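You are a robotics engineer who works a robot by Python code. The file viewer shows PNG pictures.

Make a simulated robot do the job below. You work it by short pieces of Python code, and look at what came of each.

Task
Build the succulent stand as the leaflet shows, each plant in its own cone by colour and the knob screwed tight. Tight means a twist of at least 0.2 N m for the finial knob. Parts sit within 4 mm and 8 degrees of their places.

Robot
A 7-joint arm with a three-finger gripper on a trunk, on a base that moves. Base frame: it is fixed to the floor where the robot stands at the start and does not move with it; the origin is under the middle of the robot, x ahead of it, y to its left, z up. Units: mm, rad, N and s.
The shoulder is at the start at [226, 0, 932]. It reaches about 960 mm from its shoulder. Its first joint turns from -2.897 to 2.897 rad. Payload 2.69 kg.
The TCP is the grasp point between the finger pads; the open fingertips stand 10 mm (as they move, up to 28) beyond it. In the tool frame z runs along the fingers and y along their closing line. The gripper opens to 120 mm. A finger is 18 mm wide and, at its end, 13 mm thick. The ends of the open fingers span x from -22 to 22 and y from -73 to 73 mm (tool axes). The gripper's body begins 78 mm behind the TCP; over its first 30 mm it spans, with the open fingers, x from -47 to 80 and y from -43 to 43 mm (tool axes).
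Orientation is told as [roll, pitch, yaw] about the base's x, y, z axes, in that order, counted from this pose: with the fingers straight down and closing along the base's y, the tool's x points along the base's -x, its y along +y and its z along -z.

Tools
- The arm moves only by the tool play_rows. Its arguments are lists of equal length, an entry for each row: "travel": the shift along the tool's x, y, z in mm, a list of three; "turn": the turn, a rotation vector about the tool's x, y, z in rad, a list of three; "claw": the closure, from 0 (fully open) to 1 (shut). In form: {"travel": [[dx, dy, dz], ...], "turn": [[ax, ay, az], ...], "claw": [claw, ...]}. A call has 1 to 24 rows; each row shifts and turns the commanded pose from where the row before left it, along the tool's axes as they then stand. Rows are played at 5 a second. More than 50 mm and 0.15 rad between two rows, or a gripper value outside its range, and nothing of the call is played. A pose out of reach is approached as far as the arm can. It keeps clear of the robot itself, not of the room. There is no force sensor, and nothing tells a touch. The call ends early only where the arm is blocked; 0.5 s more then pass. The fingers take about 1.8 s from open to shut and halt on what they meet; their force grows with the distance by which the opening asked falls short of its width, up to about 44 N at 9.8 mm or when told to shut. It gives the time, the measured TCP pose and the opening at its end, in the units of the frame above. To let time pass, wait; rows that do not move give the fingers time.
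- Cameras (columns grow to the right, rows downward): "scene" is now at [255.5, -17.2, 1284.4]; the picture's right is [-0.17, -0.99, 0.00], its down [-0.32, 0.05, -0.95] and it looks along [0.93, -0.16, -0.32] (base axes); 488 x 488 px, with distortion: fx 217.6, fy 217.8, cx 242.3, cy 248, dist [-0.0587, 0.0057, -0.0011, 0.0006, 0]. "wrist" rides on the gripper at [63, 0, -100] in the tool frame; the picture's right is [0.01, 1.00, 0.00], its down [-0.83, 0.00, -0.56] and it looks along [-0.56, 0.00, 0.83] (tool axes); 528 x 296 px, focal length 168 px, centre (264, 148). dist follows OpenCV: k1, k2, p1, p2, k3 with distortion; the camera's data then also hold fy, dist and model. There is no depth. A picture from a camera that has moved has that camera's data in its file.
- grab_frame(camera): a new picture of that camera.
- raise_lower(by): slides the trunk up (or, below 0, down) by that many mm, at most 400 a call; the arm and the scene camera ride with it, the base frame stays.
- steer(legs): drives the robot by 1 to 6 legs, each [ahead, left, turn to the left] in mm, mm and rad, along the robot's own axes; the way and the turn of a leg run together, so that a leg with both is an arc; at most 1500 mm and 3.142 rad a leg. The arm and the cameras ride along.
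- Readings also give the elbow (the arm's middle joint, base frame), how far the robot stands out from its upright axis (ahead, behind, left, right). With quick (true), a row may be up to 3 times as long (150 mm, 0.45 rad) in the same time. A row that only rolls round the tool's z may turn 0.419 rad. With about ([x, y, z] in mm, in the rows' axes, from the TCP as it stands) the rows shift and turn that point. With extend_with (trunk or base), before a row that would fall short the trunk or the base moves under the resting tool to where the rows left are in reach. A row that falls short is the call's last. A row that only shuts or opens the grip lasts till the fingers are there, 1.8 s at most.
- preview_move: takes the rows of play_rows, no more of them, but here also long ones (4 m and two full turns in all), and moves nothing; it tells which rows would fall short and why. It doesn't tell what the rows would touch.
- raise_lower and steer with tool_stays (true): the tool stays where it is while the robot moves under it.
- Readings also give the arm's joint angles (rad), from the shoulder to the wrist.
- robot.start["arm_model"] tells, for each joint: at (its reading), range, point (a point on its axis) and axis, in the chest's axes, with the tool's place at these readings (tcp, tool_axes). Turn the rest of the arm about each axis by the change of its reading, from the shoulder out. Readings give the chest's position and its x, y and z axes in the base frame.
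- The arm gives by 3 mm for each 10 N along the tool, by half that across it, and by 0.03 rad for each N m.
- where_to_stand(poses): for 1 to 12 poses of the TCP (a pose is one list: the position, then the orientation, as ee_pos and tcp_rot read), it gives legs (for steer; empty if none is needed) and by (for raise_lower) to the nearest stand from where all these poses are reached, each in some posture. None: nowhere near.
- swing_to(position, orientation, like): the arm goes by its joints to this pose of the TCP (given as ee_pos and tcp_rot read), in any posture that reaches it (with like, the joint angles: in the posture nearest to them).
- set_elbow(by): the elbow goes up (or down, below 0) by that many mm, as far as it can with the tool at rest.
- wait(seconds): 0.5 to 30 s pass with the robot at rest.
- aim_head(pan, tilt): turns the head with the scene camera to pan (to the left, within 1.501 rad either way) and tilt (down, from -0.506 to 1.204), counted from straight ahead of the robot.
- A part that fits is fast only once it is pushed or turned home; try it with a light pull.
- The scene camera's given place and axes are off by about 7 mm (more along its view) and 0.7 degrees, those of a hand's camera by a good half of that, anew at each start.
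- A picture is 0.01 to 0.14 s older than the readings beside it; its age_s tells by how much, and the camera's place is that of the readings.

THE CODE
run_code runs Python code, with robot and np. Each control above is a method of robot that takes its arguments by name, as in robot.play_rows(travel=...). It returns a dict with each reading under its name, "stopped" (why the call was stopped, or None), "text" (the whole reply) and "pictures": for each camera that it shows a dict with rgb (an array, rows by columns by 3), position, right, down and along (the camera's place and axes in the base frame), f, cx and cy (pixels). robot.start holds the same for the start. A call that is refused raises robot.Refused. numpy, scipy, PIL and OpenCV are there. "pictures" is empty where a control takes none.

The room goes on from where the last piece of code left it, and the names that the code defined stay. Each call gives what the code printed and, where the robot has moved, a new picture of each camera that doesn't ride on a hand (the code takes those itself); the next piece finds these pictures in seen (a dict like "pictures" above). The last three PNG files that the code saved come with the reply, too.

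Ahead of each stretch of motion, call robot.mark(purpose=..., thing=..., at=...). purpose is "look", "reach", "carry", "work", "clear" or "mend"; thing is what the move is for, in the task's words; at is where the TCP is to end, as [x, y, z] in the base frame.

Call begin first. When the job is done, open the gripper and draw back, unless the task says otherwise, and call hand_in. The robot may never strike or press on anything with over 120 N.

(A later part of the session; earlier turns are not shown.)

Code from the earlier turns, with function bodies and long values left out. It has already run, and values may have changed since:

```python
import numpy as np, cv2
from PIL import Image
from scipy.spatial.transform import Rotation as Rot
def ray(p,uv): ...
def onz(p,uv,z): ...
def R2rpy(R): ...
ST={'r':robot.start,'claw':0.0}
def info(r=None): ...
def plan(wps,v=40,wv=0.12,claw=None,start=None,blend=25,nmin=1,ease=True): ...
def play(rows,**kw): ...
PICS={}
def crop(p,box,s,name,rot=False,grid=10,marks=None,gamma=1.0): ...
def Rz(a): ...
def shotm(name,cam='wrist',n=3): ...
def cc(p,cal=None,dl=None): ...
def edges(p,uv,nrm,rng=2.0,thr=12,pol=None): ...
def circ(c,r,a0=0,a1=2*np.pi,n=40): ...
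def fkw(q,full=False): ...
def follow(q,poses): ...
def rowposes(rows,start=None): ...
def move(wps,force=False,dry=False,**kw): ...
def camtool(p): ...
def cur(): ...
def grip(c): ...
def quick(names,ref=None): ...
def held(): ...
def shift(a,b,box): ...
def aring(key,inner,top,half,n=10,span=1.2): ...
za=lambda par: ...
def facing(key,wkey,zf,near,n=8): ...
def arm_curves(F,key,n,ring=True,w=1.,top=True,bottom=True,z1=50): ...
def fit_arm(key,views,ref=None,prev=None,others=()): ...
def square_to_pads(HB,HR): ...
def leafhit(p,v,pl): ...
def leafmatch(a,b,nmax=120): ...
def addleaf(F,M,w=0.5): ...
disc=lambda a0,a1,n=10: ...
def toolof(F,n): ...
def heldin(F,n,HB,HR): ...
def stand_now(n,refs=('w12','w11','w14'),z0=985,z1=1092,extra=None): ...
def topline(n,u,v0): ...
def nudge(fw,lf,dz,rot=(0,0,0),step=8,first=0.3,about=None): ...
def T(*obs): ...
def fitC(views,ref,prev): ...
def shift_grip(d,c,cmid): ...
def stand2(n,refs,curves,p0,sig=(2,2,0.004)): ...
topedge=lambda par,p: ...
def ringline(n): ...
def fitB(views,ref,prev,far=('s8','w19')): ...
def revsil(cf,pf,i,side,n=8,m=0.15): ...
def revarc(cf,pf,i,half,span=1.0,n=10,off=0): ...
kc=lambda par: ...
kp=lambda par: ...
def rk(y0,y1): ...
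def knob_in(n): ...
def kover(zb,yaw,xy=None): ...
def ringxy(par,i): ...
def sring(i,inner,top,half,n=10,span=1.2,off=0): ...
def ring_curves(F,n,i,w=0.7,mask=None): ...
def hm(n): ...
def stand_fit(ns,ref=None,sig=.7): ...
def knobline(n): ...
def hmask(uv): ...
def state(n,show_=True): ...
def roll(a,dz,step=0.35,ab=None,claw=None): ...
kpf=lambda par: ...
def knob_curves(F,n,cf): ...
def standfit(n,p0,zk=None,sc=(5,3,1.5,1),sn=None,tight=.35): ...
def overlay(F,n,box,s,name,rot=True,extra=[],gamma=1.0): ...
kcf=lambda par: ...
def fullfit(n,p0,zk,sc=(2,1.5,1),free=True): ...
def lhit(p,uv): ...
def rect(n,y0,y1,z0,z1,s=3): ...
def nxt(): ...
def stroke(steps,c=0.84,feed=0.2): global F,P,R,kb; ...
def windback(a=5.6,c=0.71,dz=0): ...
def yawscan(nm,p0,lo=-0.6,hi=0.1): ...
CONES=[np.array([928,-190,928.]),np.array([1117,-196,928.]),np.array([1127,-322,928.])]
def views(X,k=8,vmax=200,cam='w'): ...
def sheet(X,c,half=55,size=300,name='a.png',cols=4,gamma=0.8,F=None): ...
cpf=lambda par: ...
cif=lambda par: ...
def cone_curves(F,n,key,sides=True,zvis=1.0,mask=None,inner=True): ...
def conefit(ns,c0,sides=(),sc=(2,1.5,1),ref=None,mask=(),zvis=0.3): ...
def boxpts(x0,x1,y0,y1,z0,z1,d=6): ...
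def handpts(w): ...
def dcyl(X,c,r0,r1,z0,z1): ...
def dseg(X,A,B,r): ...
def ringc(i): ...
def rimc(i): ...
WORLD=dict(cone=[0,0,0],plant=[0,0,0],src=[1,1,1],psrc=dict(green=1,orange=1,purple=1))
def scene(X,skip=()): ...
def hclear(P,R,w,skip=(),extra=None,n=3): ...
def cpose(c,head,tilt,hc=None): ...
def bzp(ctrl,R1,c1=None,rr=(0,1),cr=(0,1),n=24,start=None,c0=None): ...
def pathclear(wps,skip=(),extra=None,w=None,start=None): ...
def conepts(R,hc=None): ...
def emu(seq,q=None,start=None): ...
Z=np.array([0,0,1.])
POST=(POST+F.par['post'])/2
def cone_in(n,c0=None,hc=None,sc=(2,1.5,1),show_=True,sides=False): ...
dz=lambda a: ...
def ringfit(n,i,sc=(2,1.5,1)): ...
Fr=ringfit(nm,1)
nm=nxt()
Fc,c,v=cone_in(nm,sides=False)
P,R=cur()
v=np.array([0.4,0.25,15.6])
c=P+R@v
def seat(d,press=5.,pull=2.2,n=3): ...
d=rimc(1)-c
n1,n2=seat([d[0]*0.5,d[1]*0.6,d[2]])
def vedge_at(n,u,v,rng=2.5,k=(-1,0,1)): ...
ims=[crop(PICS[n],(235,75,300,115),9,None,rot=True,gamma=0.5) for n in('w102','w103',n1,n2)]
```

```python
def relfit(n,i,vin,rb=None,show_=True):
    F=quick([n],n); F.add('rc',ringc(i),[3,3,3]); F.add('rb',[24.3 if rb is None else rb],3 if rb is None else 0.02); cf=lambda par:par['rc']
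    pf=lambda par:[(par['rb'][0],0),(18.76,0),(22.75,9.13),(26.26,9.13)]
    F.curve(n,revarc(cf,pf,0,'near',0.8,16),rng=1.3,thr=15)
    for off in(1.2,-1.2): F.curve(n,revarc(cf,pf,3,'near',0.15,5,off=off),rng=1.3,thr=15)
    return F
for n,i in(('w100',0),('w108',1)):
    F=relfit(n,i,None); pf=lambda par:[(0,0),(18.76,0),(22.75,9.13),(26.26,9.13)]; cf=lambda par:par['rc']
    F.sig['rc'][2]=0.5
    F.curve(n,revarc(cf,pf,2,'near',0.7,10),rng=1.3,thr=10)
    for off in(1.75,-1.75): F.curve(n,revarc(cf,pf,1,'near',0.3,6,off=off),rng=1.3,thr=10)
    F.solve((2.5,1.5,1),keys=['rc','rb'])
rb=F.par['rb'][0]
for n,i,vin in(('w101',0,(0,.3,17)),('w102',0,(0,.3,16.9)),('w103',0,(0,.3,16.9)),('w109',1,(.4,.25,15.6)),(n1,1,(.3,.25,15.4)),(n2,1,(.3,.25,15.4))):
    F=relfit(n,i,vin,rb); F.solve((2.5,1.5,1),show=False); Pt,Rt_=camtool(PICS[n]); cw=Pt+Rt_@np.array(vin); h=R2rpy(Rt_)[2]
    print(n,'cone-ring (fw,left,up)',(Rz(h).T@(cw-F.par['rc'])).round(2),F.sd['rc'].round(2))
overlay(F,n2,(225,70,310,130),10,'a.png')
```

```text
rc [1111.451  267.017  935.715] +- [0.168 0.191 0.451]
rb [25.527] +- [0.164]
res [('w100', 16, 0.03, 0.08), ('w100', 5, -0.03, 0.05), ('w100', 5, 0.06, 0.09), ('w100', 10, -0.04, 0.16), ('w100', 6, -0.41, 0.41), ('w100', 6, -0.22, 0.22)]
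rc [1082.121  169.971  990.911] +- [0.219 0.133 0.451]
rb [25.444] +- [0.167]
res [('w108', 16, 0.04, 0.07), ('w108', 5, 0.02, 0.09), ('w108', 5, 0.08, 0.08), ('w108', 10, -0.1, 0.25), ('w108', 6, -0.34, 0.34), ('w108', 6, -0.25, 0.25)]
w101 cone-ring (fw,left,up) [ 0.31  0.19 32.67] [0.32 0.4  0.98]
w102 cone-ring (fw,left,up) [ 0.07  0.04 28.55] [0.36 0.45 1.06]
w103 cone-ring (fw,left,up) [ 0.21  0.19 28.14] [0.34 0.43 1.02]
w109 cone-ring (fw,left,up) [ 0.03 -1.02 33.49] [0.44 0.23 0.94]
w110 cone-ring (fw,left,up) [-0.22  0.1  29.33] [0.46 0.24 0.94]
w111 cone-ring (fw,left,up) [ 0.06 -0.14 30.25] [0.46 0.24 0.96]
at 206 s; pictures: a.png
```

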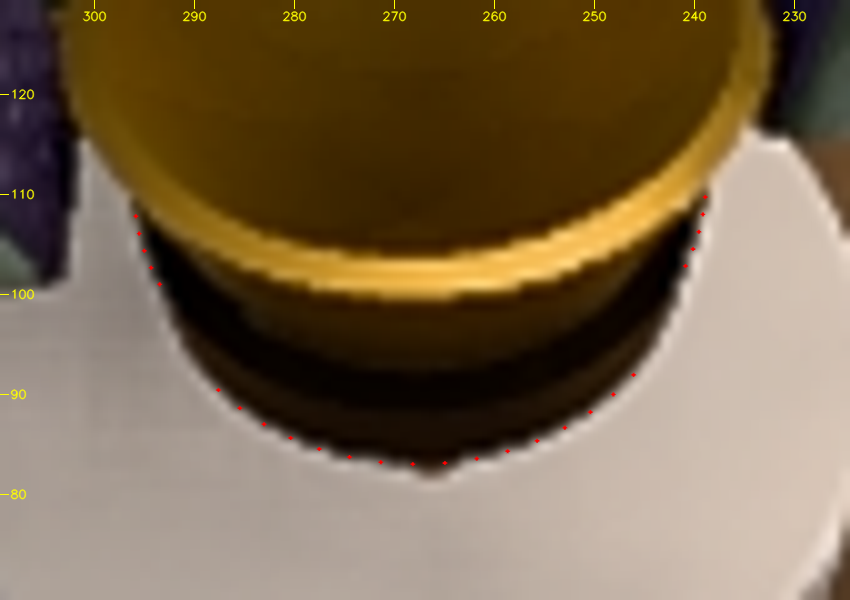

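```python
def relpos(n,i,vin):
    F=relfit(n,i,vin,25.48); F.solve((2.5,1.5,1),show=False); Pt,Rt_=camtool(PICS[n]); cw=Pt+Rt_@np.array(vin); h=R2rpy(Rt_)[2]
    print(n,'cone-ring (fw,left,up)',(Rz(h).T@(cw-F.par['rc'])).round(2),'rim',vedge_at(n,267,99.5,1.8),'ring',vedge_at(n,275,85),vedge_at(n,259,85)); return cw-F.par['rc']
n1,n2=seat([0,0,-3.8],press=6.3,pull=1.7)
for n in(n1,n2): relpos(n,1,(.3,.25,15.4))
ims=[crop(PICS[n],(235,75,300,115),9,None,rot=True,gamma=0.5) for n in(n1,n2)]; Image.fromarray(np.hstack(ims)).save('a.png')
```

```text
{'stopped': None, 'time_s': 207.3, 'ee_pos': [1080.1, 168.4, 1032.9], 'tcp_rot': [0.0, -0.31, 0.402], 'width': 58.6, 'joint angles': [0.794, 1.871, -1.25, 1.737, 1.726, -1.588, 0.702], 'elbow': [839.8, -157.1, 1155.4], 'chest position': [455.5, 25.9, 1037.7], 'robot x, y, heading': [327.2, 12.8, 0.089]}
{'stopped': None, 'time_s': 208.1, 'ee_pos': [1080.1, 168.3, 1035.0], 'tcp_rot': [-0.001, -0.303, 0.403], 'width': 58.6, 'joint angles': [0.787, 1.874, -1.246, 1.724, 1.731, -1.599, 0.698], 'elbow': [839.8, -159.1, 1154.8], 'chest position': [456.1, 26.0, 1037.4], 'robot x, y, heading': [327.2, 12.8, 0.089]}
z pressed 1033.1 z pulled 1035.2
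w112 cone-ring (fw,left,up) [ 0.19 -0.05 26.97] rim 101.37 ring 85.67 86.19
w113 cone-ring (fw,left,up) [ 0.42 -0.49 29.44] rim 101.37 ring 83.68 84.52
at 208 s; pictures: scene, a.png
```

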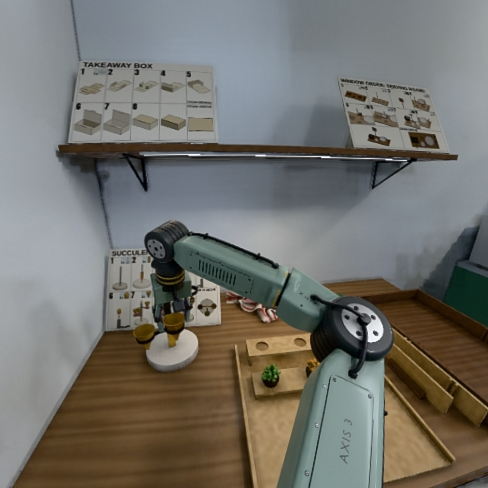

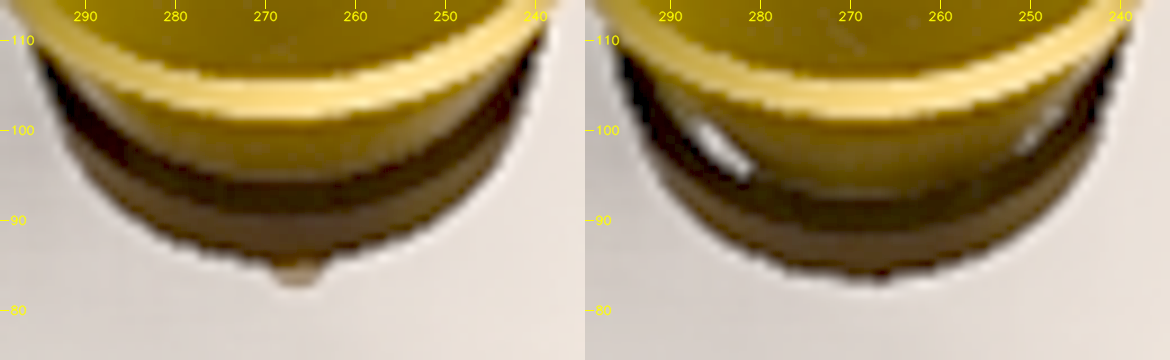

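```python
for n in('w108','w110','w112','w113'): print(n,vedge_at(n,267,100.5,2.2),vedge_at(n,285,149,3),vedge_at(n,250,149,3))
P,R=cur(); tz=lambda a:(R.T@np.array(a,float)).tolist(); lf=-R[:,1]*0
robot.mark(purpose='carry',thing='second cone onto its seat',at=(P+[0,0,-3]).round(1).tolist())
r=play(dict(travel=[tz([0,0,-2.5]),tz([0,0,-2.5]),[0,0,0],[0,0,0]],turn=[[0,0,0]]*4,claw=[0.555,0.555,0.555,0.38])); info()
nm=nxt(); shotm(nm)
print(nm,'rim',vedge_at(nm,267,100.5,2.5),'ring',vedge_at(nm,275,86),vedge_at(nm,259,86))
ims=[crop(PICS[n],(220,65,315,165),6,None,rot=True,gamma=0.6) for n in('w104',nm)]; Image.fromarray(np.hstack(ims)).save('a.png')
```

```text
w108 99.48 147.73 149.53
w110 99.69 147.69 148.18
w112 101.42 149.39 149.74
w113 101.42 149.43 149.79
{'stopped': None, 'time_s': 209.4, 'ee_pos': [1081.5, 168.7, 1029.9], 'tcp_rot': [-0.001, -0.303, 0.403], 'width': 74.5, 'joint angles': [0.789, 1.866, -1.251, 1.731, 1.724, -1.593, 0.7], 'elbow': [835.8, -156.3, 1153.7], 'chest position': [456.2, 26.0, 1037.4], 'robot x, y, heading': [327.2, 12.8, 0.089]}
w114 rim 102.54 ring 86.47 87.19
at 209 s; pictures: scene, a.png
```

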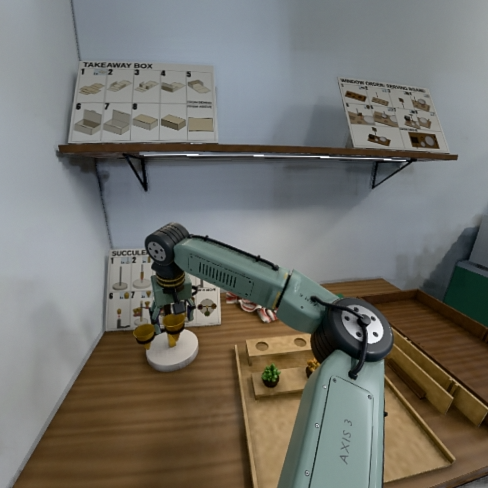

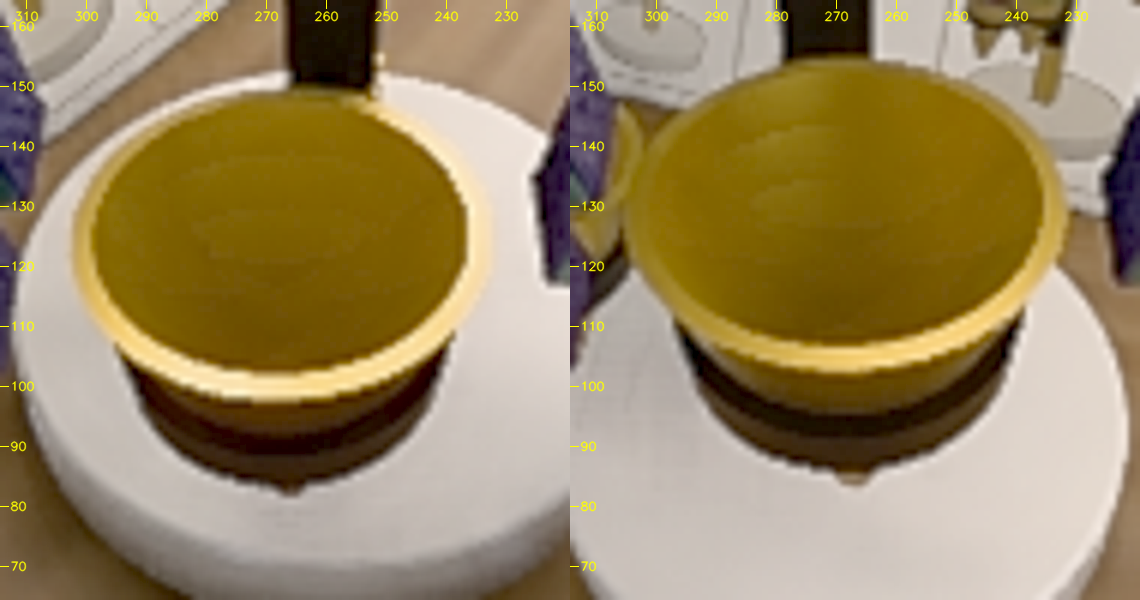

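```python
def tcirc(par,key,r,h,a0,a1,n):
    Rm=Rot.from_rotvec([par[key+'t'][0],par[key+'t'][1],0]).as_matrix(); X,Tn=circ([0,0,h],r,a0,a1,n); return par[key]+X@Rm.T,Tn@Rm.T
def cone5(n,i,c0=None,near_in=True):
    F=relfit(n,i,None,25.48); F.sig['rc'][2]=0.7; F.add('c',rimc(i) if c0 is None else c0); F.add('ct',[0,0],0.3)
    az=lambda par,p:np.arctan2(*(par['c'][:2]-p['position'][:2])[::-1])
    F.curve(n,lambda par,p:tcirc(par,'c',29.9,0,az(par,p)-1.7,az(par,p)+1.7,30),rng=1.3,thr=8)
    F.curve(n,lambda par,p:tcirc(par,'c',29.9,0,az(par,p)+np.pi-1.2,az(par,p)+np.pi+1.2,20),rng=1.3,thr=15)
    F.curve(n,lambda par,p:tcirc(par,'c',26.7,0,az(par,p)+np.pi-1.0,az(par,p)+np.pi+1.0,16),rng=1.3,thr=15)
    F.solve((2,1.5,1),show=False); h=R2rpy(camtool(PICS[n])[1])[2]
    print(n,'cone',F.par['c'].round(1),'cone-ring (fw,left,up)',(Rz(h).T@(F.par['c']-F.par['rc'])).round(2),'tilt deg',np.degrees(F.par['ct']).round(1),'+-',np.degrees(F.sd['ct']).round(1)); return F
Fa=cone5('w104',0); Fb=cone5(nm,1,cur()[0]+cur()[1]@[0,0.4,11.5])
Image.fromarray(np.hstack([overlay(Fa,'w104',(220,65,315,165),6,None),overlay(Fb,nm,(220,65,315,165),6,None)])).save('a.png')
```

```text
w104 cone [1112.2  268.2  965.5] cone-ring (fw,left,up) [-0.85  0.53 29.91] tilt deg [ 0.8 -2.5] +- [0.5 0.5]
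w114 cone [1084.   170.4 1020.2] cone-ring (fw,left,up) [-0.31  0.   29.22] tilt deg [0.  0.3] +- [0.3 0.3]
at 209 s; pictures: a.png
```

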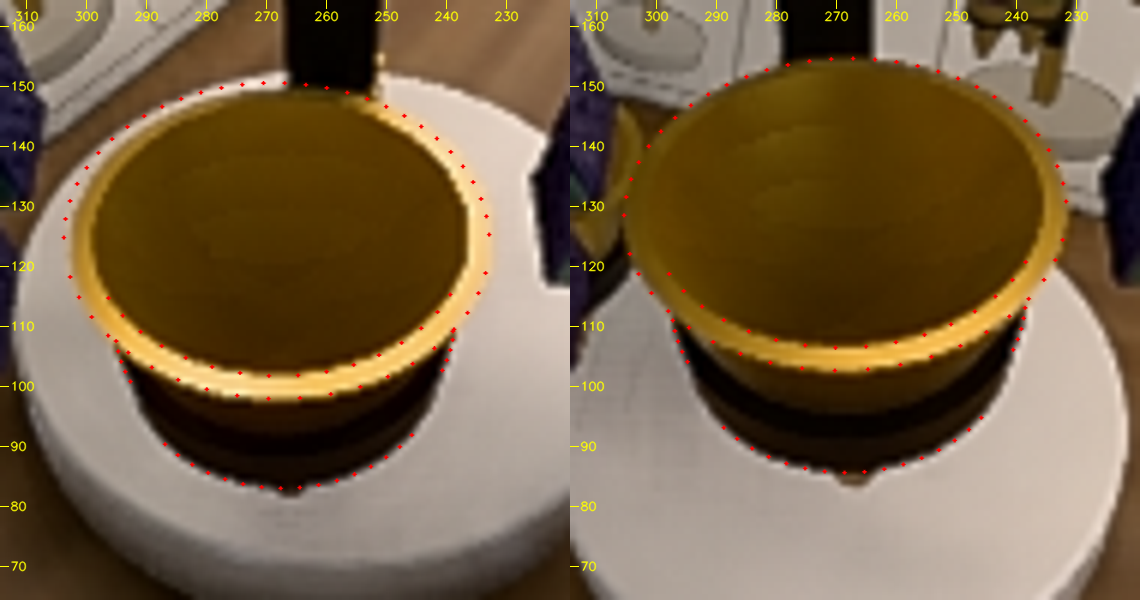

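```python
WORLD['cone'][1]=1
Fc,c,v=cone_in('w105',CONES[2]); print(CONES[2]); CONES[2]=(CONES[2]+c)/2
P,R=cur(); up_=lambda G,h:(G[0]+h*Z,G[1])
for hg,hp,t in((0.0,1.5,0.3),(0.1,1.45,0.45),(0.1,1.6,0.45),(-0.6,-1.085,0.1),(-0.6,-1.085,0.0)):
    G3=cpose(CONES[2],hg,t); D3=cpose(rimc(2),hp,t); print((hg,hp,t),hclear(*D3,76,skip=('ring2',)),hclear(*G3,80,skip=('src2',)))
    emu([('g3',[(P+[-20,-10,50],R),up_(G3,50),G3]),('d3',[up_(G3,90),(D3[0]+[-20,-100,80],D3[1]),up_(D3,62)]),('dn',[D3])])
```

```text
w105 cone [1109.4 -314.8  929.3] +- [0.4  0.51 0.57] in tool [ -10.27 -115.61   68.43]
[1110.567 -314.599  928.778]
(0.0, 1.5, 0.3) [(24, 'bar2'), (24, 'post'), (49, 'cone1')] [(10, 'rackB'), (41, 'table'), (52, 'rackF')]
g3 16 clear [ 95.  71. 223.] err 0.0 margin [1.48 0.24 1.28 0.81 1.06 0.34 2.3 ] q [ 1.38  1.63 -1.28  1.34  1.54 -1.56  0.05] elbow [ 689. -300. 1067.]
d3 19 clear [108. 155. 263.] err 0.0 margin [1.49 0.16 1.3  0.59 0.97 0.   1.95] q [ 0.38  1.99 -1.24  0.62  1.86 -1.94 -0.97] elbow [ 875.  -25. 1195.]
dn 3 clear [109. 107. 263.] err 0.0 margin [2.35 0.2  1.33 0.67 0.99 0.09 2.07] q [ 0.51  1.88 -1.23  0.9   1.87 -1.84 -0.87] elbow [ 880.  -72. 1157.]
(0.1, 1.45, 0.45) [(22, 'post'), (25, 'bar2'), (45, 'cone1')] [(7, 'rackB'), (38, 'table'), (49, 'rackF')]
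g3 16 clear [ 81.  71. 223.] err 0.0 margin [1.4  0.24 1.34 0.77 1.06 0.34 2.3 ] q [ 1.47  1.54 -1.22  1.45  1.51 -1.46 -0.04] elbow [ 659. -311. 1039.]
d3 18 clear [ 95. 159. 266.] err 0.0 margin [1.41 0.25 1.36 0.74 0.95 0.06 2.06] q [ 0.49  1.91 -1.1   0.78  1.88 -1.87 -0.85] elbow [ 876.  -66. 1172.]
dn 3 clear [ 91. 116. 266.] err 0.0 margin [2.28 0.29 1.46 0.81 0.98 0.17 2.18] q [ 0.59  1.79 -1.11  1.    1.86 -1.77 -0.78] elbow [ 877. -102. 1130.]
(0.1, 1.6, 0.45) [(28, 'post'), (29, 'bar2'), (49, 'cone1')] [(7, 'rackB'), (38, 'table'), (49, 'rackF')]
g3 16 clear [ 81.  71. 223.] err 0.0 margin [1.4  0.24 1.34 0.77 1.06 0.34 2.3 ] q [ 1.47  1.54 -1.22  1.45  1.51 -1.46 -0.04] elbow [ 659. -311. 1039.]
d3 19 clear [ 95. 162. 266.] err 0.0 margin [1.41 0.2  1.36 0.58 0.9  0.   1.85] q [ 0.42  1.95 -1.17  0.62  1.93 -1.92 -1.06] elbow [ 878.  -41. 1183.]
dn 3 clear [ 98. 119. 266.] err 0.0 margin [2.32 0.25 1.4  0.67 0.92 0.12 1.97] q [ 0.54  1.82 -1.17  0.88  1.93 -1.81 -0.98] elbow [ 881.  -86. 1141.]
(-0.6, -1.085, 0.1) [(30, 'post'), (35, 'bar2'), (56, 'cone1')] [(13, 'rackB'), (40, 'rackF'), (44, 'table')]
g3 16 clear [116.  71. 223.] err 0.0 margin [1.62 0.24 1.15 0.84 1.06 0.24 2.28] q [ 1.23  1.74 -1.41  1.13  1.6  -1.7   0.61] elbow [ 737. -271. 1102.]
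d3 16 clear [128. 136. 235.] err 0.0 margin [1.65 0.01 0.9  0.45 1.   0.   1.49] q [ 0.17  2.12 -1.66  0.48  1.81 -2.01  1.5 ] elbow [ 866.   48. 1223.]
dn 3 clear [140.  80. 235.] err 0.0 margin [2.52 0.06 0.93 0.56 1.   0.03 1.33] q [ 0.35  2.06 -1.61  0.82  1.86 -1.88  1.68] elbow [ 873.  -10. 1206.]
(-0.6, -1.085, 0.0) [(36, 'bar2'), (38, 'post'), (56, 'cone1')] [(16, 'rackB'), (41, 'rackF'), (47, 'table')]
g3 16 clear [112.  71. 223.] err 0.0 margin [1.66 0.24 1.13 0.84 1.05 0.16 2.29] q [ 1.15  1.75 -1.44  0.96  1.64 -1.78  0.53] elbow [ 762. -255. 1105.]
d3 16 clear [119. 143. 258.] err 2.0 margin [1.73 0.   0.46 0.21 0.65 0.   1.55] q [ 0.05  2.14 -2.1   0.24  2.22 -2.01  1.36] elbow [ 867.   80. 1217.]
dn 3 clear [153.  88. 258.] err 0.0 margin [2.54 0.   0.61 0.45 0.66 0.08 1.42] q [ 0.32  2.16 -1.91  0.75  2.21 -1.79  1.58] elbow [ 861.   -1. 1228.]
at 209 s; pictures: none, as the robot has not moved
```

```python
G3=cpose(CONES[2],0.1,0.35); Pre=G3[0]+45*Z; P,R=cur()
wps=bzp([P+[-35,-12,105],[1020,20,1100],Pre+[-25,60,70],Pre],G3[1],0.32,rr=(0.1,0.85),cr=(0.2,0.8))
pc=pathclear(wps); print(pc)
robot.mark(purpose='clear',thing='second cone',at=wps[1][0].round(1).tolist())
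if pc[0][0]>=4 and pc[1][0]>=15:
    robot.mark(purpose='reach',thing='third cone',at=G3[0].round(1).tolist())
    r=move(wps,v=45)
    nm=nxt(); shotm(nm); shotm('s'+nm[1:],'scene'); Fc,c,v=cone_in(nm,CONES[2]); print(CONES[2],cur()[0],Pre); overlay(Fc,nm,(130,0,400,220),4,'a.png')
    crop(PICS['s'+nm[1:]],(120,255,220,385),7,'b.png')
```

```text
[(5, 'cone1'), (14, 'ring1'), (31, 'src2'), (35, 'bar1'), (44, 'post')]
at 209 s; pictures: none, as the robot has not moved
```

```python
robot.mark(purpose='reach',thing='third cone',at=G3[0].round(1).tolist())
r=move(wps,v=45)
nm=nxt(); shotm(nm); shotm('s'+nm[1:],'scene'); Fc,c,v=cone_in(nm,CONES[2]); print(CONES[2],cur()[0],Pre); overlay(Fc,nm,(130,0,400,220),4,'a.png')
crop(PICS['s'+nm[1:]],(120,255,220,385),7,'b.png')
```

```text
rows 14 clear table/post/wall [113.  72. 224.] min elbow z 1076.0 end q [ 1.38  1.64 -1.19  1.31  1.56 -1.61 -0.06] err 0.0
{'stopped': None, 'time_s': 213.0, 'ee_pos': [1100.8, -314.7, 990.7], 'tcp_rot': [0.001, -0.351, 0.098], 'width': 81.9, 'joint angles': [1.379, 1.634, -1.18, 1.314, 1.555, -1.614, -0.059], 'elbow': [687.0, -297.8, 1075.7], 'chest position': [455.1, 24.8, 1038.6], 'robot x, y, heading': [327.2, 12.8, 0.089]}
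w115 cone [1109.8 -313.7  928.9] +- [0.36 0.12 0.5 ] in tool [12.88  0.05 61.42]
[1109.971 -314.682  929.053] [1100.919 -314.581  991.008] [1104.211 -315.662  990.023]
at 213 s; pictures: scene, a.png, b.png
```

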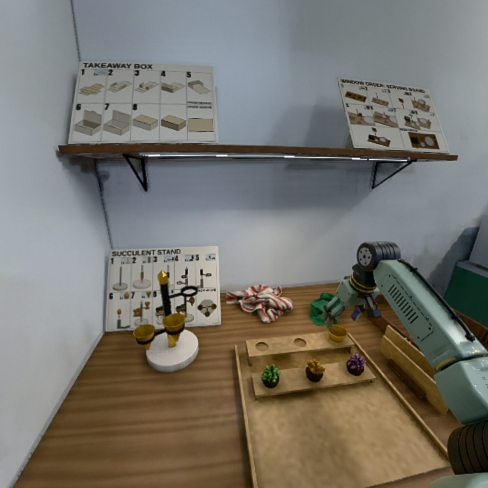

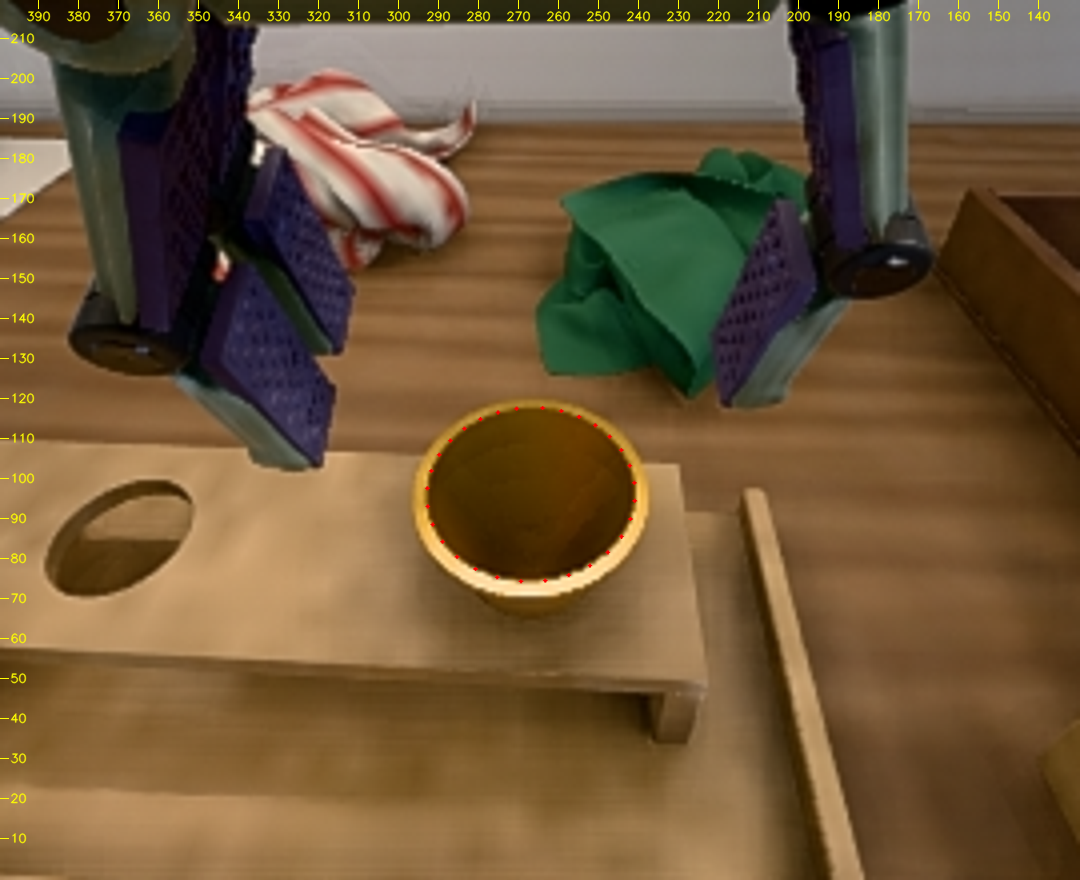

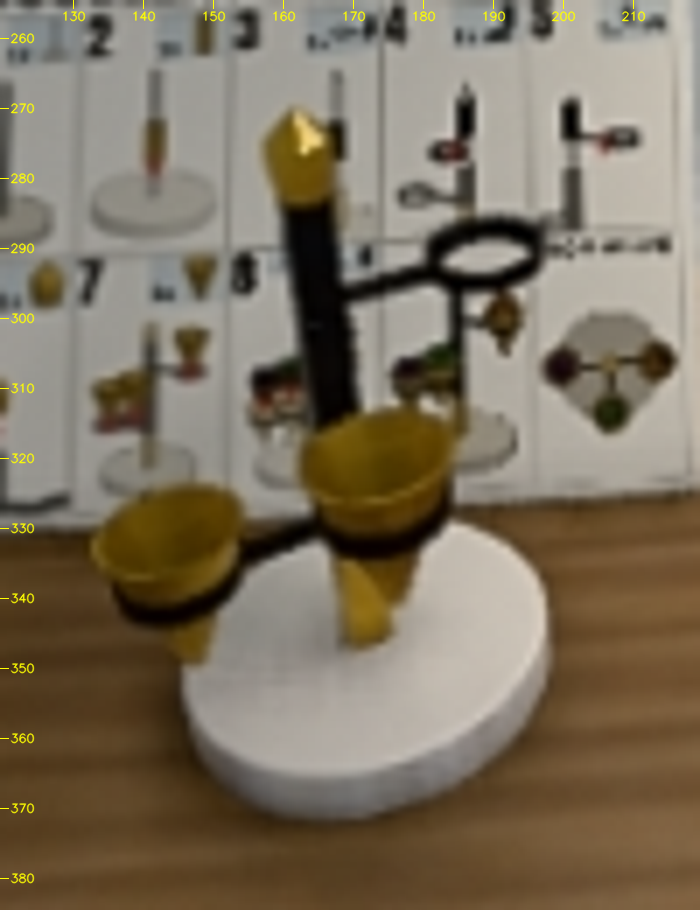

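```python
CONES[2]=(CONES[2]+2*c)/3; G3=cpose(CONES[2],0.1,0.35)
r=move([(G3[0]+0.35*(Pre-cur()[0])*[-1,-1,0]+[0,0,0.7],G3[1])],v=18)
nm=nxt(); shotm(nm); Fc,c,v=cone_in(nm,CONES[2])
if abs(v[0])<3 and abs(v[1]-0.3)<2.5 and 13<v[2]<19.5:
    r=play(dict(travel=[[0.6*v[0],0.7*(v[1]-0.3),0],[0,0,0]],turn=[[0,0,0]]*2,claw=[0.44,0.555])); info()
    nm=nxt(); shotm(nm); Fc,c,v=cone_in(nm,CONES[2])
overlay(Fc,nm,(170,60,370,210),5,'a.png')
WORLD['src'][2]=0
D3=cpose(rimc(2),1.5,0.35,v[2]); PreD=D3[0]+60*Z; P,R=cur(); EX=conepts(R,v[2])
wps=[(P+35*Z,R,0.555)]+bzp([P+[0,0,140],[1150,-110,1170],PreD+[0,-70,22],PreD],D3[1],rr=(0.03,0.9),start=(P+35*Z,R))
print(pathclear(wps,extra=EX,w=60,skip=('table','rackB'))); print(np.array([w[0] for w in wps[::2]]).round())
move(wps,dry=True,v=42)
```

```text
rows 4 clear table/post/wall [ 92. 468. 652.] min elbow z 1049.0 end q [ 1.4   1.57 -1.22  1.36  1.51 -1.56 -0.05] err 0.0
{'stopped': None, 'time_s': 214.2, 'ee_pos': [1104.9, -314.9, 945.8], 'tcp_rot': [-0.001, -0.351, 0.098], 'width': 81.9, 'joint angles': [1.4, 1.571, -1.23, 1.363, 1.515, -1.553, -0.049], 'elbow': [679.1, -304.4, 1052.5], 'chest position': [455.1, 24.8, 1038.6], 'robot x, y, heading': [327.2, 12.8, 0.089]}
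w116 cone [1108.4 -315.9  928.9] +- [0.31 0.1  0.31] in tool [ 0.2  -0.25 16.97]
{'stopped': None, 'time_s': 215.6, 'ee_pos': [1104.9, -315.0, 945.8], 'tcp_rot': [-0.001, -0.351, 0.098], 'width': 58.9, 'joint angles': [1.4, 1.571, -1.23, 1.363, 1.515, -1.553, -0.049], 'elbow': [680.7, -303.8, 1053.7], 'chest position': [455.1, 24.8, 1038.6], 'robot x, y, heading': [327.2, 12.8, 0.089]}
w117 cone [1108.4 -315.2  928.9] +- [0.33 0.11 0.33] in tool [ 0.13  0.57 17.12]
[(10, 'bar2'), (10, 'ring2'), (24, 'post'), (48, 'rackF'), (49, 'purple')]
[[1103. -316.  980.]
 [1105. -304. 1022.]
 [1112. -277. 1055.]
 [1119. -242. 1081.]
 [1127. -205. 1103.]
 [1135. -165. 1120.]
 [1143. -124. 1134.]
 [1151.  -82. 1145.]
 [1159.  -40. 1153.]
 [1166.    3. 1158.]
 [1172.   47. 1160.]
 [1177.   90. 1158.]
 [1180.  133. 1150.]]
   [ 1.39  1.6  -1.21  1.34  1.53 -1.58 -0.05] 0.0 [ 684. -303. 1062.] [107. 470. 653.]
   [ 1.32  1.7  -1.14  1.23  1.62 -1.68 -0.18] 0.0 [ 704. -289. 1100.] [143. 458. 641.]
   [ 1.22  1.77 -1.09  1.16  1.7  -1.76 -0.33] 0.0 [ 733. -268. 1126.] [158. 421. 623.]
   [ 1.1   1.82 -1.07  1.1   1.76 -1.82 -0.46] 0.0 [ 765. -240. 1145.] [163. 374. 569.]
   [ 0.96  1.87 -1.06  1.01  1.8  -1.87 -0.58] 0.0 [ 798. -204. 1161.] [144. 324. 501.]
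   [ 0.79  1.91 -1.07  0.9   1.82 -1.92 -0.73] 0.0 [ 830. -158. 1173.] [144. 273. 431.]
   [ 0.6   1.94 -1.1   0.75  1.82 -1.96 -0.9 ] 0.0 [ 858.  -99. 1184.] [139. 223. 360.]
   [ 0.42  1.95 -1.13  0.64  1.8  -1.96 -0.98] 0.0 [ 876.  -42. 1187.] [128. 170. 284.]
   [ 0.4   1.94 -1.14  0.65  1.8  -1.94 -0.95] 0.0 [ 879.  -35. 1184.] [126. 156. 265.]
rows 16 clear table/post/wall [107. 156. 265.] min elbow z 1062.0 end q [ 0.4   1.94 -1.14  0.65  1.8  -1.94 -0.95] err 0.0
every row is in reach
at 216 s; pictures: scene, a.png
```

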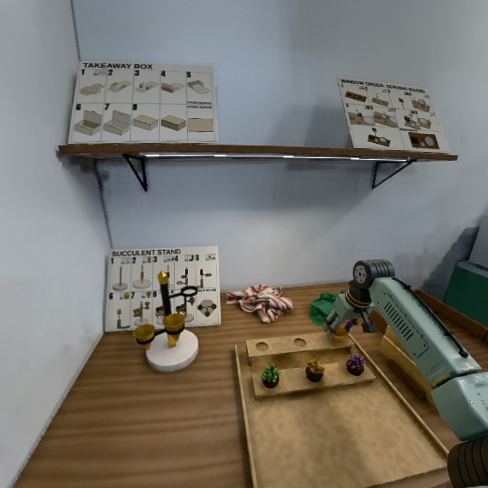

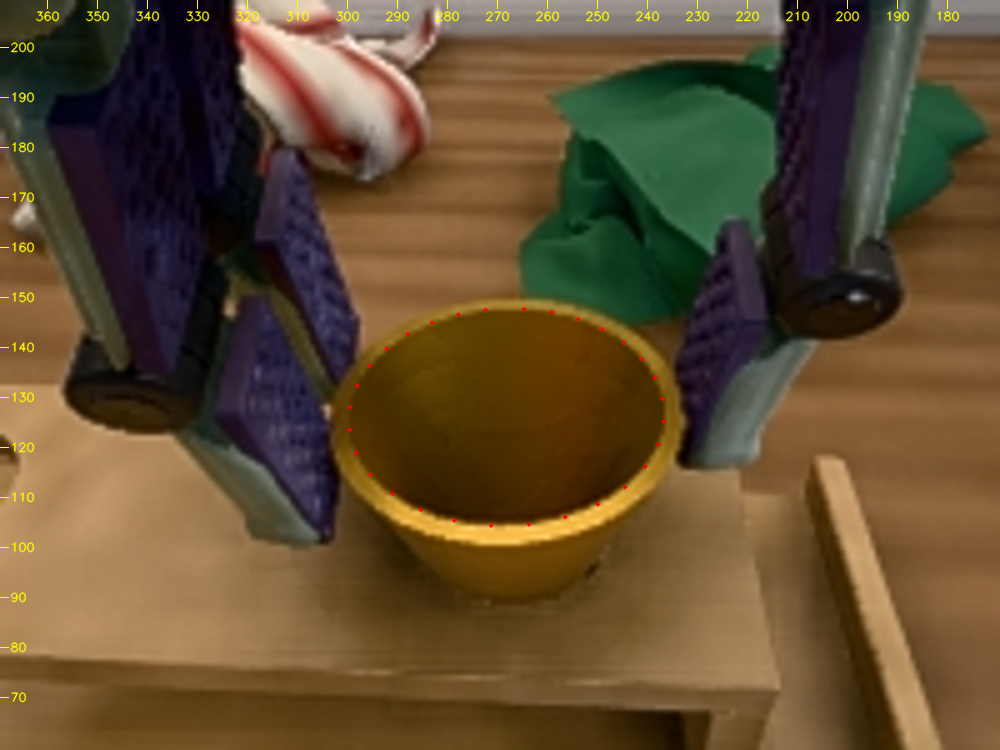

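```python
print([ (n,np.round(p['position']).tolist()) for n,p in PICS.items() if n[0]=='s'][:8])
print('wall foot',onz(cc(PICS['w115']),(300,188.5),852),onz(cc(PICS['w115']),(180,188.7),852))
n0=[n for n in PICS if n[0]=='s'][0]
crop(PICS[n0],(0,60,488,260),2.5,'a.png',grid=20); crop(PICS['s115'],(0,60,488,260),2.5,'b.png',grid=20); print(n0)
```

```text
[('s2', [593.0, -142.0, 1389.0]), ('s3', [594.0, -142.0, 1389.0]), ('s4', [588.0, 21.0, 1389.0]), ('s0', [256.0, -17.0, 1284.0]), ('s5', [588.0, 21.0, 1390.0]), ('s6', [586.0, 21.0, 1390.0]), ('s7', [586.0, 21.0, 1391.0]), ('s8', [586.0, 21.0, 1391.0])]
wall foot [1512.221 -156.604  852.   ] [1550.24  -549.084  852.   ]
s2
at 216 s; pictures: a.png, b.png
```

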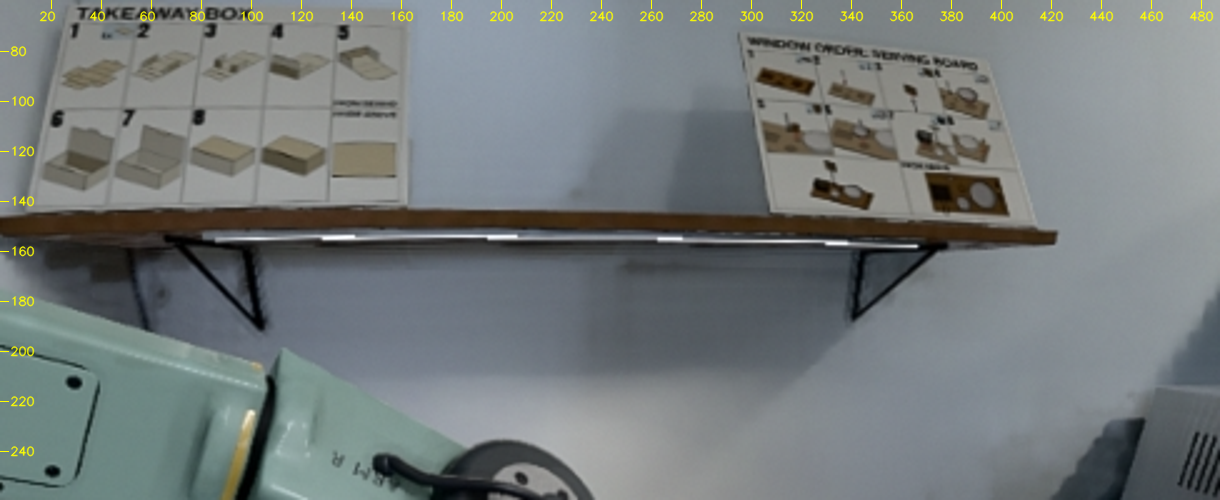

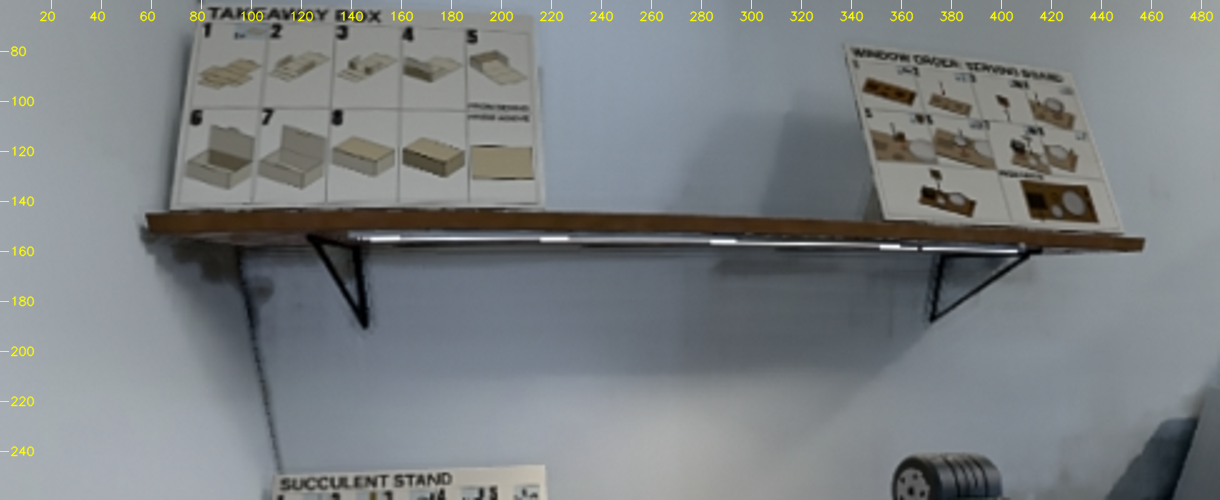

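```python
A=T(('s2',(421.7,157.2)),('s115',(457,159.8))); B=T(('s2',(162.5,142.5)),('s115',(217,142.6))); C=T(('s2',(65.5,154.5)),('s115',(122.5,153.5))); D=T(('s2',(104,190.5)),('s115',(145.5,190)))
print(A,B,C,D)
def shelf_edge():
    p=cc(PICS['s115']); out=[]
    a=A[0]; nrm=np.array([np.cos(0.087),np.sin(0.087),0])
    for uv in((60,152.5),(160,152),(300,154.5)):
        o,v_=ray(p,uv); out.append(o+v_*((a-o)@nrm)/(v_@nrm))
    return np.array(out)
print(shelf_edge().round())
rows=plan(wps); q=np.array(ST['r']['joint angles']); o=follow(q,rowposes(rows,fkw(q)))
print(np.array([fkw(q_,True)[2][5] for q_,e in o[-6:]]).round(), 'knob pose wrist', fkw(np.array([0.288,2.079,-1.422,0.82,1.871,-2.009,-2.56]),True)[2][5].round())
```

```text
(array([1340.8, -829. , 1452. ]), [[0.0, -0.1], [-0.0, 0.1]]) (array([1310.7,   45.5, 1476.6]), [[-0.1, -0.5], [0.0, 0.5]]) (array([1277.6,  317.7, 1445.2]), [[-0.1, -0.3], [0.1, 0.3]]) (array([1494.5,  339.6, 1327.6]), [[-0.0, -0.1], [0.0, 0.1]])
[[1228.  464. 1448.]
 [1251.  203. 1446.]
 [1287. -207. 1445.]]
[[1127. -107. 1374.]
 [1142.  -74. 1379.]
 [1157.  -40. 1381.]
 [1170.   -4. 1380.]
 [1175.   34. 1375.]
 [1176.   52. 1371.]] knob pose wrist [1129.  198. 1381.]
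at 216 s; pictures: none, as the robot has not moved
```

```python
robot.mark(purpose='carry',thing='third cone to the right ring',at=D3[0].round(1).tolist())
vin=v.copy()
r=move(wps,v=42)
nm=nxt(); shotm(nm); Fc,c,v=cone_in(nm,sides=True)
Fr=ringfit(nm,2)
overlay(Fr,nm,(150,20,390,210),5,'a.png',extra=[circ(c,26.7)[0],circ(rimc(1),29.9)[0],circ(np.r_[POST[:2],873.4],79.6)[0]]); print(rimc(2),cur()[0],PreD,R2rpy(cur()[1]))
```

```text
rows 16 clear table/post/wall [107. 156. 265.] min elbow z 1062.0 end q [ 0.4   1.94 -1.14  0.65  1.8  -1.94 -0.95] err 0.0
{'stopped': None, 'time_s': 219.3, 'ee_pos': [1179.8, 132.9, 1149.3], 'tcp_rot': [-0.003, -0.353, 1.5], 'width': 58.9, 'joint angles': [0.415, 1.944, -1.141, 0.675, 1.815, -1.934, -0.941], 'elbow': [879.7, -38.6, 1183.3], 'chest position': [457.1, 25.8, 1037.2], 'robot x, y, heading': [327.2, 12.8, 0.089]}
w118 cone [1181.4  137.  1136.2] +- [0.09 0.29 0.35] in tool [ 1.52  0.32 12.19]
ring 2 [1181.1  142.  1045.1] model [1180.   139.3 1044.9]
[1180.039  139.344 1073.862] [1181.485  134.219 1148.16 ] [1180.023  133.461 1149.941] [-0.003 -0.353  1.5  ]
at 219 s; pictures: scene, a.png
```

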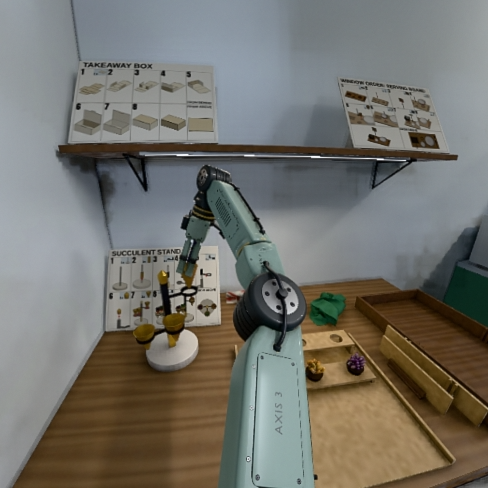

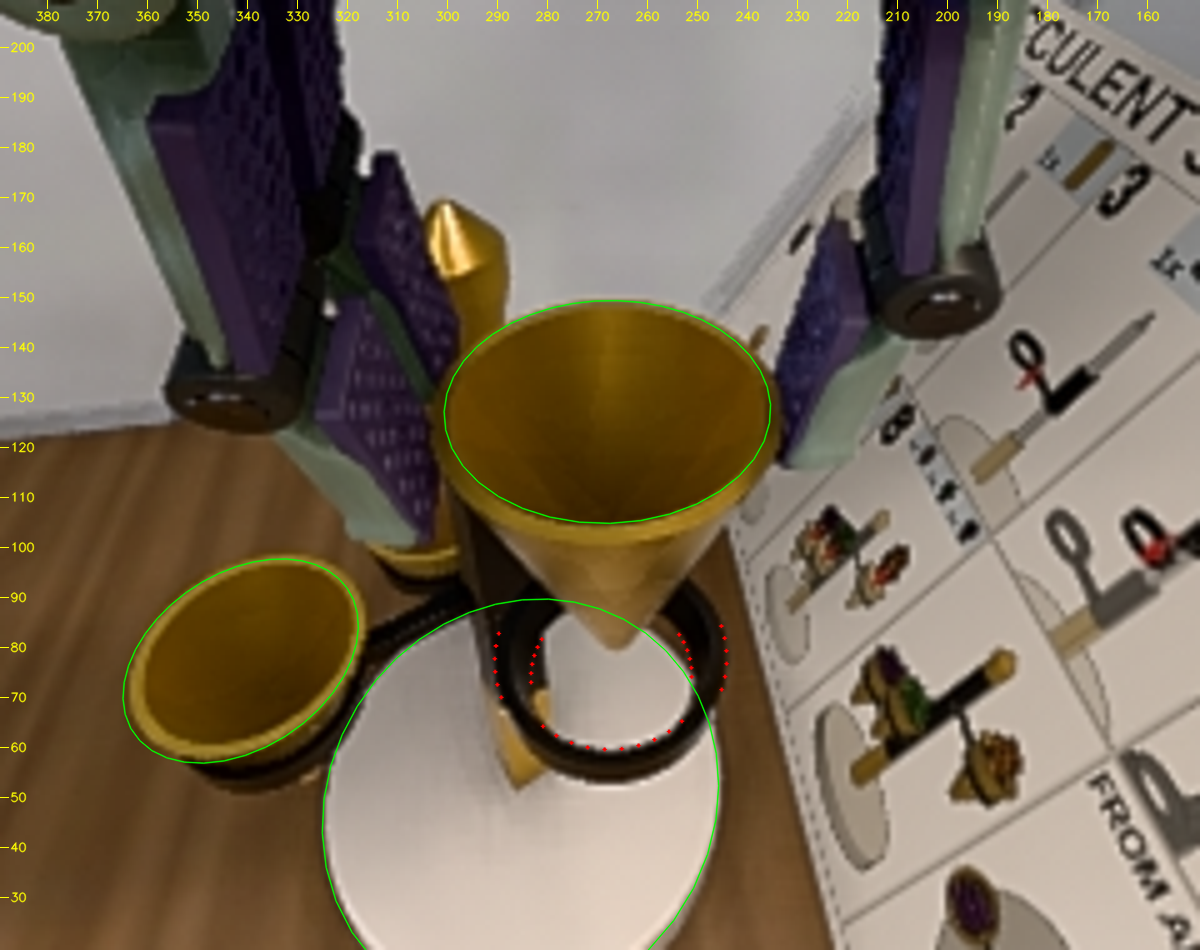

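```python
print([(vedge_at(n,267,100.5,2.2),vedge_at(n,267,149.5,1.5)) for n in('w117',nm)])
P,R=cur(); c=P+R@vin; d=Fr.par['rc']+[0,0,29]-c; print(d)
r=move([(P+[d[0],d[1],d[2]*0.6],R),(P+d+4.5*Z,R)],v=16)
nm=nxt(); shotm(nm); e=relpos(nm,2,vin); print(e)
F_=relfit(nm,2,vin,25.48); F_.solve((2.5,1.5,1),show=False)
overlay(F_,nm,(150,20,390,210),5,'a.png',extra=[circ(rimc(1),29.9)[0]],gamma=0.8)
```

```text
[(100.47, 149.52), (100.56, 149.44)]
[ -0.233   2.009 -57.938]
rows 5 clear table/post/wall [101. 113. 262.] min elbow z 1145.0 end q [ 0.51  1.83 -1.14  0.9   1.82 -1.85 -0.86] err 0.0
{'stopped': None, 'time_s': 220.6, 'ee_pos': [1181.1, 134.1, 1096.2], 'tcp_rot': [-0.003, -0.353, 1.5], 'width': 58.9, 'joint angles': [0.506, 1.826, -1.119, 0.899, 1.796, -1.861, -0.855], 'elbow': [881.0, -72.0, 1143.6], 'chest position': [457.3, 25.8, 1037.2], 'robot x, y, heading': [327.2, 12.8, 0.089]}
w119 cone-ring (fw,left,up) [ 0.78 -0.07 33.42] rim 100.53 ring 85.4 84.4
[ 0.128  0.777 33.421]
at 221 s; pictures: scene, a.png
```

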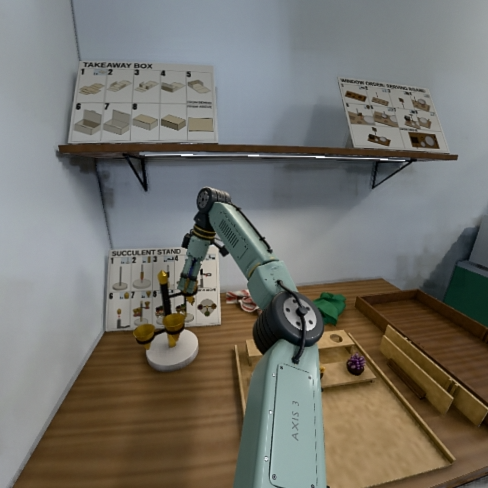

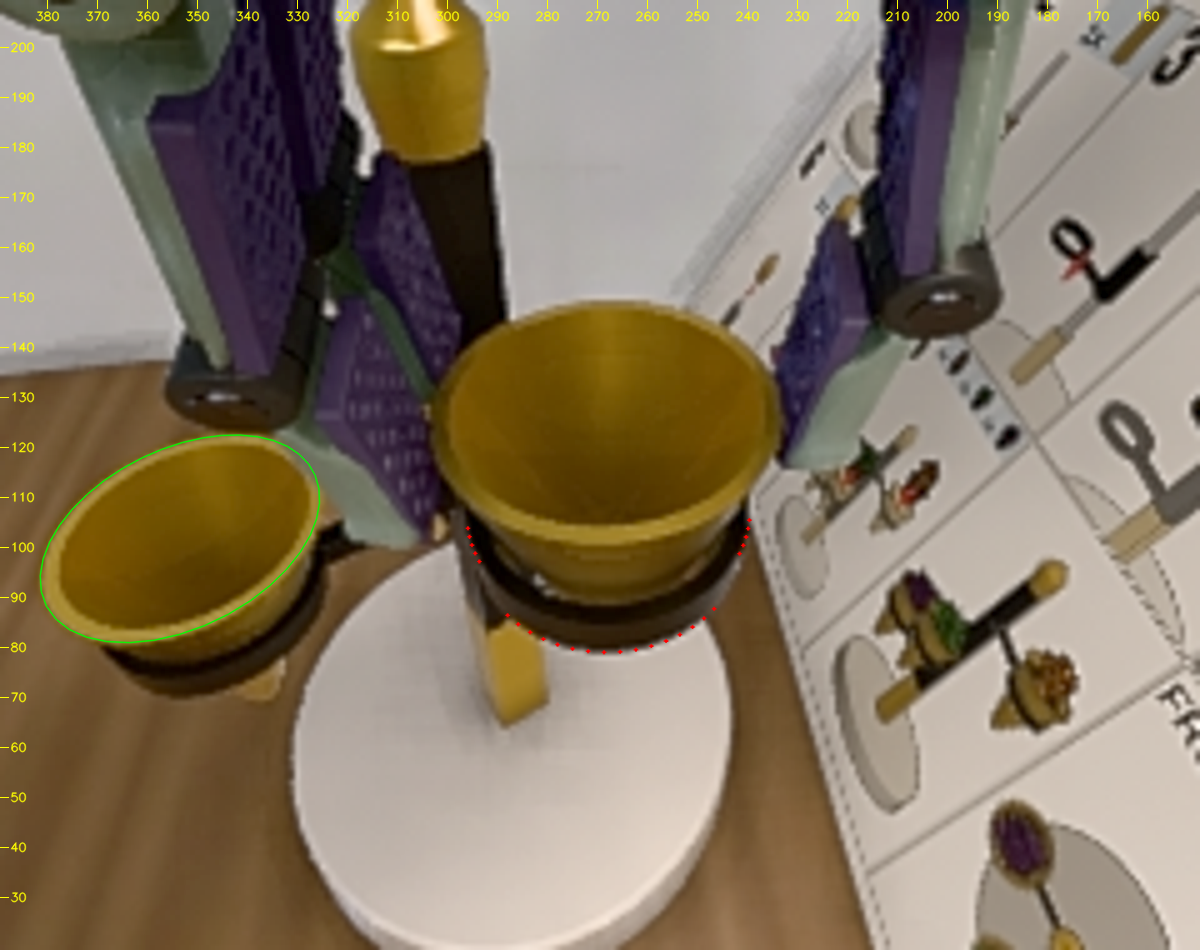

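```python
P,R=cur(); tz=lambda a:(R.T@np.array(a,float)).tolist()
r=play(dict(travel=[tz([0,-0.4,-3.2]),tz([0,-0.3,-3.0]),tz([0,0,-2.6]),[0,0,0]],turn=[[0,0,0]]*4,claw=[0.555]*4)); info()
nm=nxt(); shotm(nm); e=relpos(nm,2,vin)
if r['stopped'] is None and e[2]<30.5:
    robot.mark(purpose='clear',thing='third cone',at=(cur()[0]+[0,-30,40]).round(1).tolist())
    grip(0.38); nm=nxt(); shotm(nm)
    Fb=cone5(nm,2,cur()[0]+cur()[1]@[0,0.4,14.5]); overlay(Fb,nm,(200,50,335,175),7,'a.png',gamma=0.7)
```

```text
{'stopped': None, 'time_s': 221.5, 'ee_pos': [1181.4, 133.9, 1090.9], 'tcp_rot': [-0.007, -0.356, 1.498], 'width': 58.9, 'joint angles': [0.522, 1.827, -1.143, 0.916, 1.82, -1.84, -0.853], 'elbow': [881.4, -76.8, 1143.1], 'chest position': [455.5, 26.5, 1037.8], 'robot x, y, heading': [327.2, 12.8, 0.089]}
w120 cone-ring (fw,left,up) [-0.27  0.11 29.7 ] rim 100.68 ring 83.5 83.89
{'stopped': None, 'time_s': 222.4, 'ee_pos': [1180.2, 134.2, 1086.7], 'tcp_rot': [0.003, -0.349, 1.495], 'width': 74.8, 'joint angles': [0.52, 1.826, -1.148, 0.918, 1.82, -1.843, -0.85], 'elbow': [880.2, -76.0, 1141.1], 'chest position': [456.0, 26.7, 1037.6], 'robot x, y, heading': [327.2, 12.8, 0.089]}
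w121 cone [1180.8  139.1 1075.8] cone-ring (fw,left,up) [-1.33  0.33 30.84] tilt deg [-0.1 -0.7] +- [0.3 0.3]
at 222 s; pictures: scene, a.png
```

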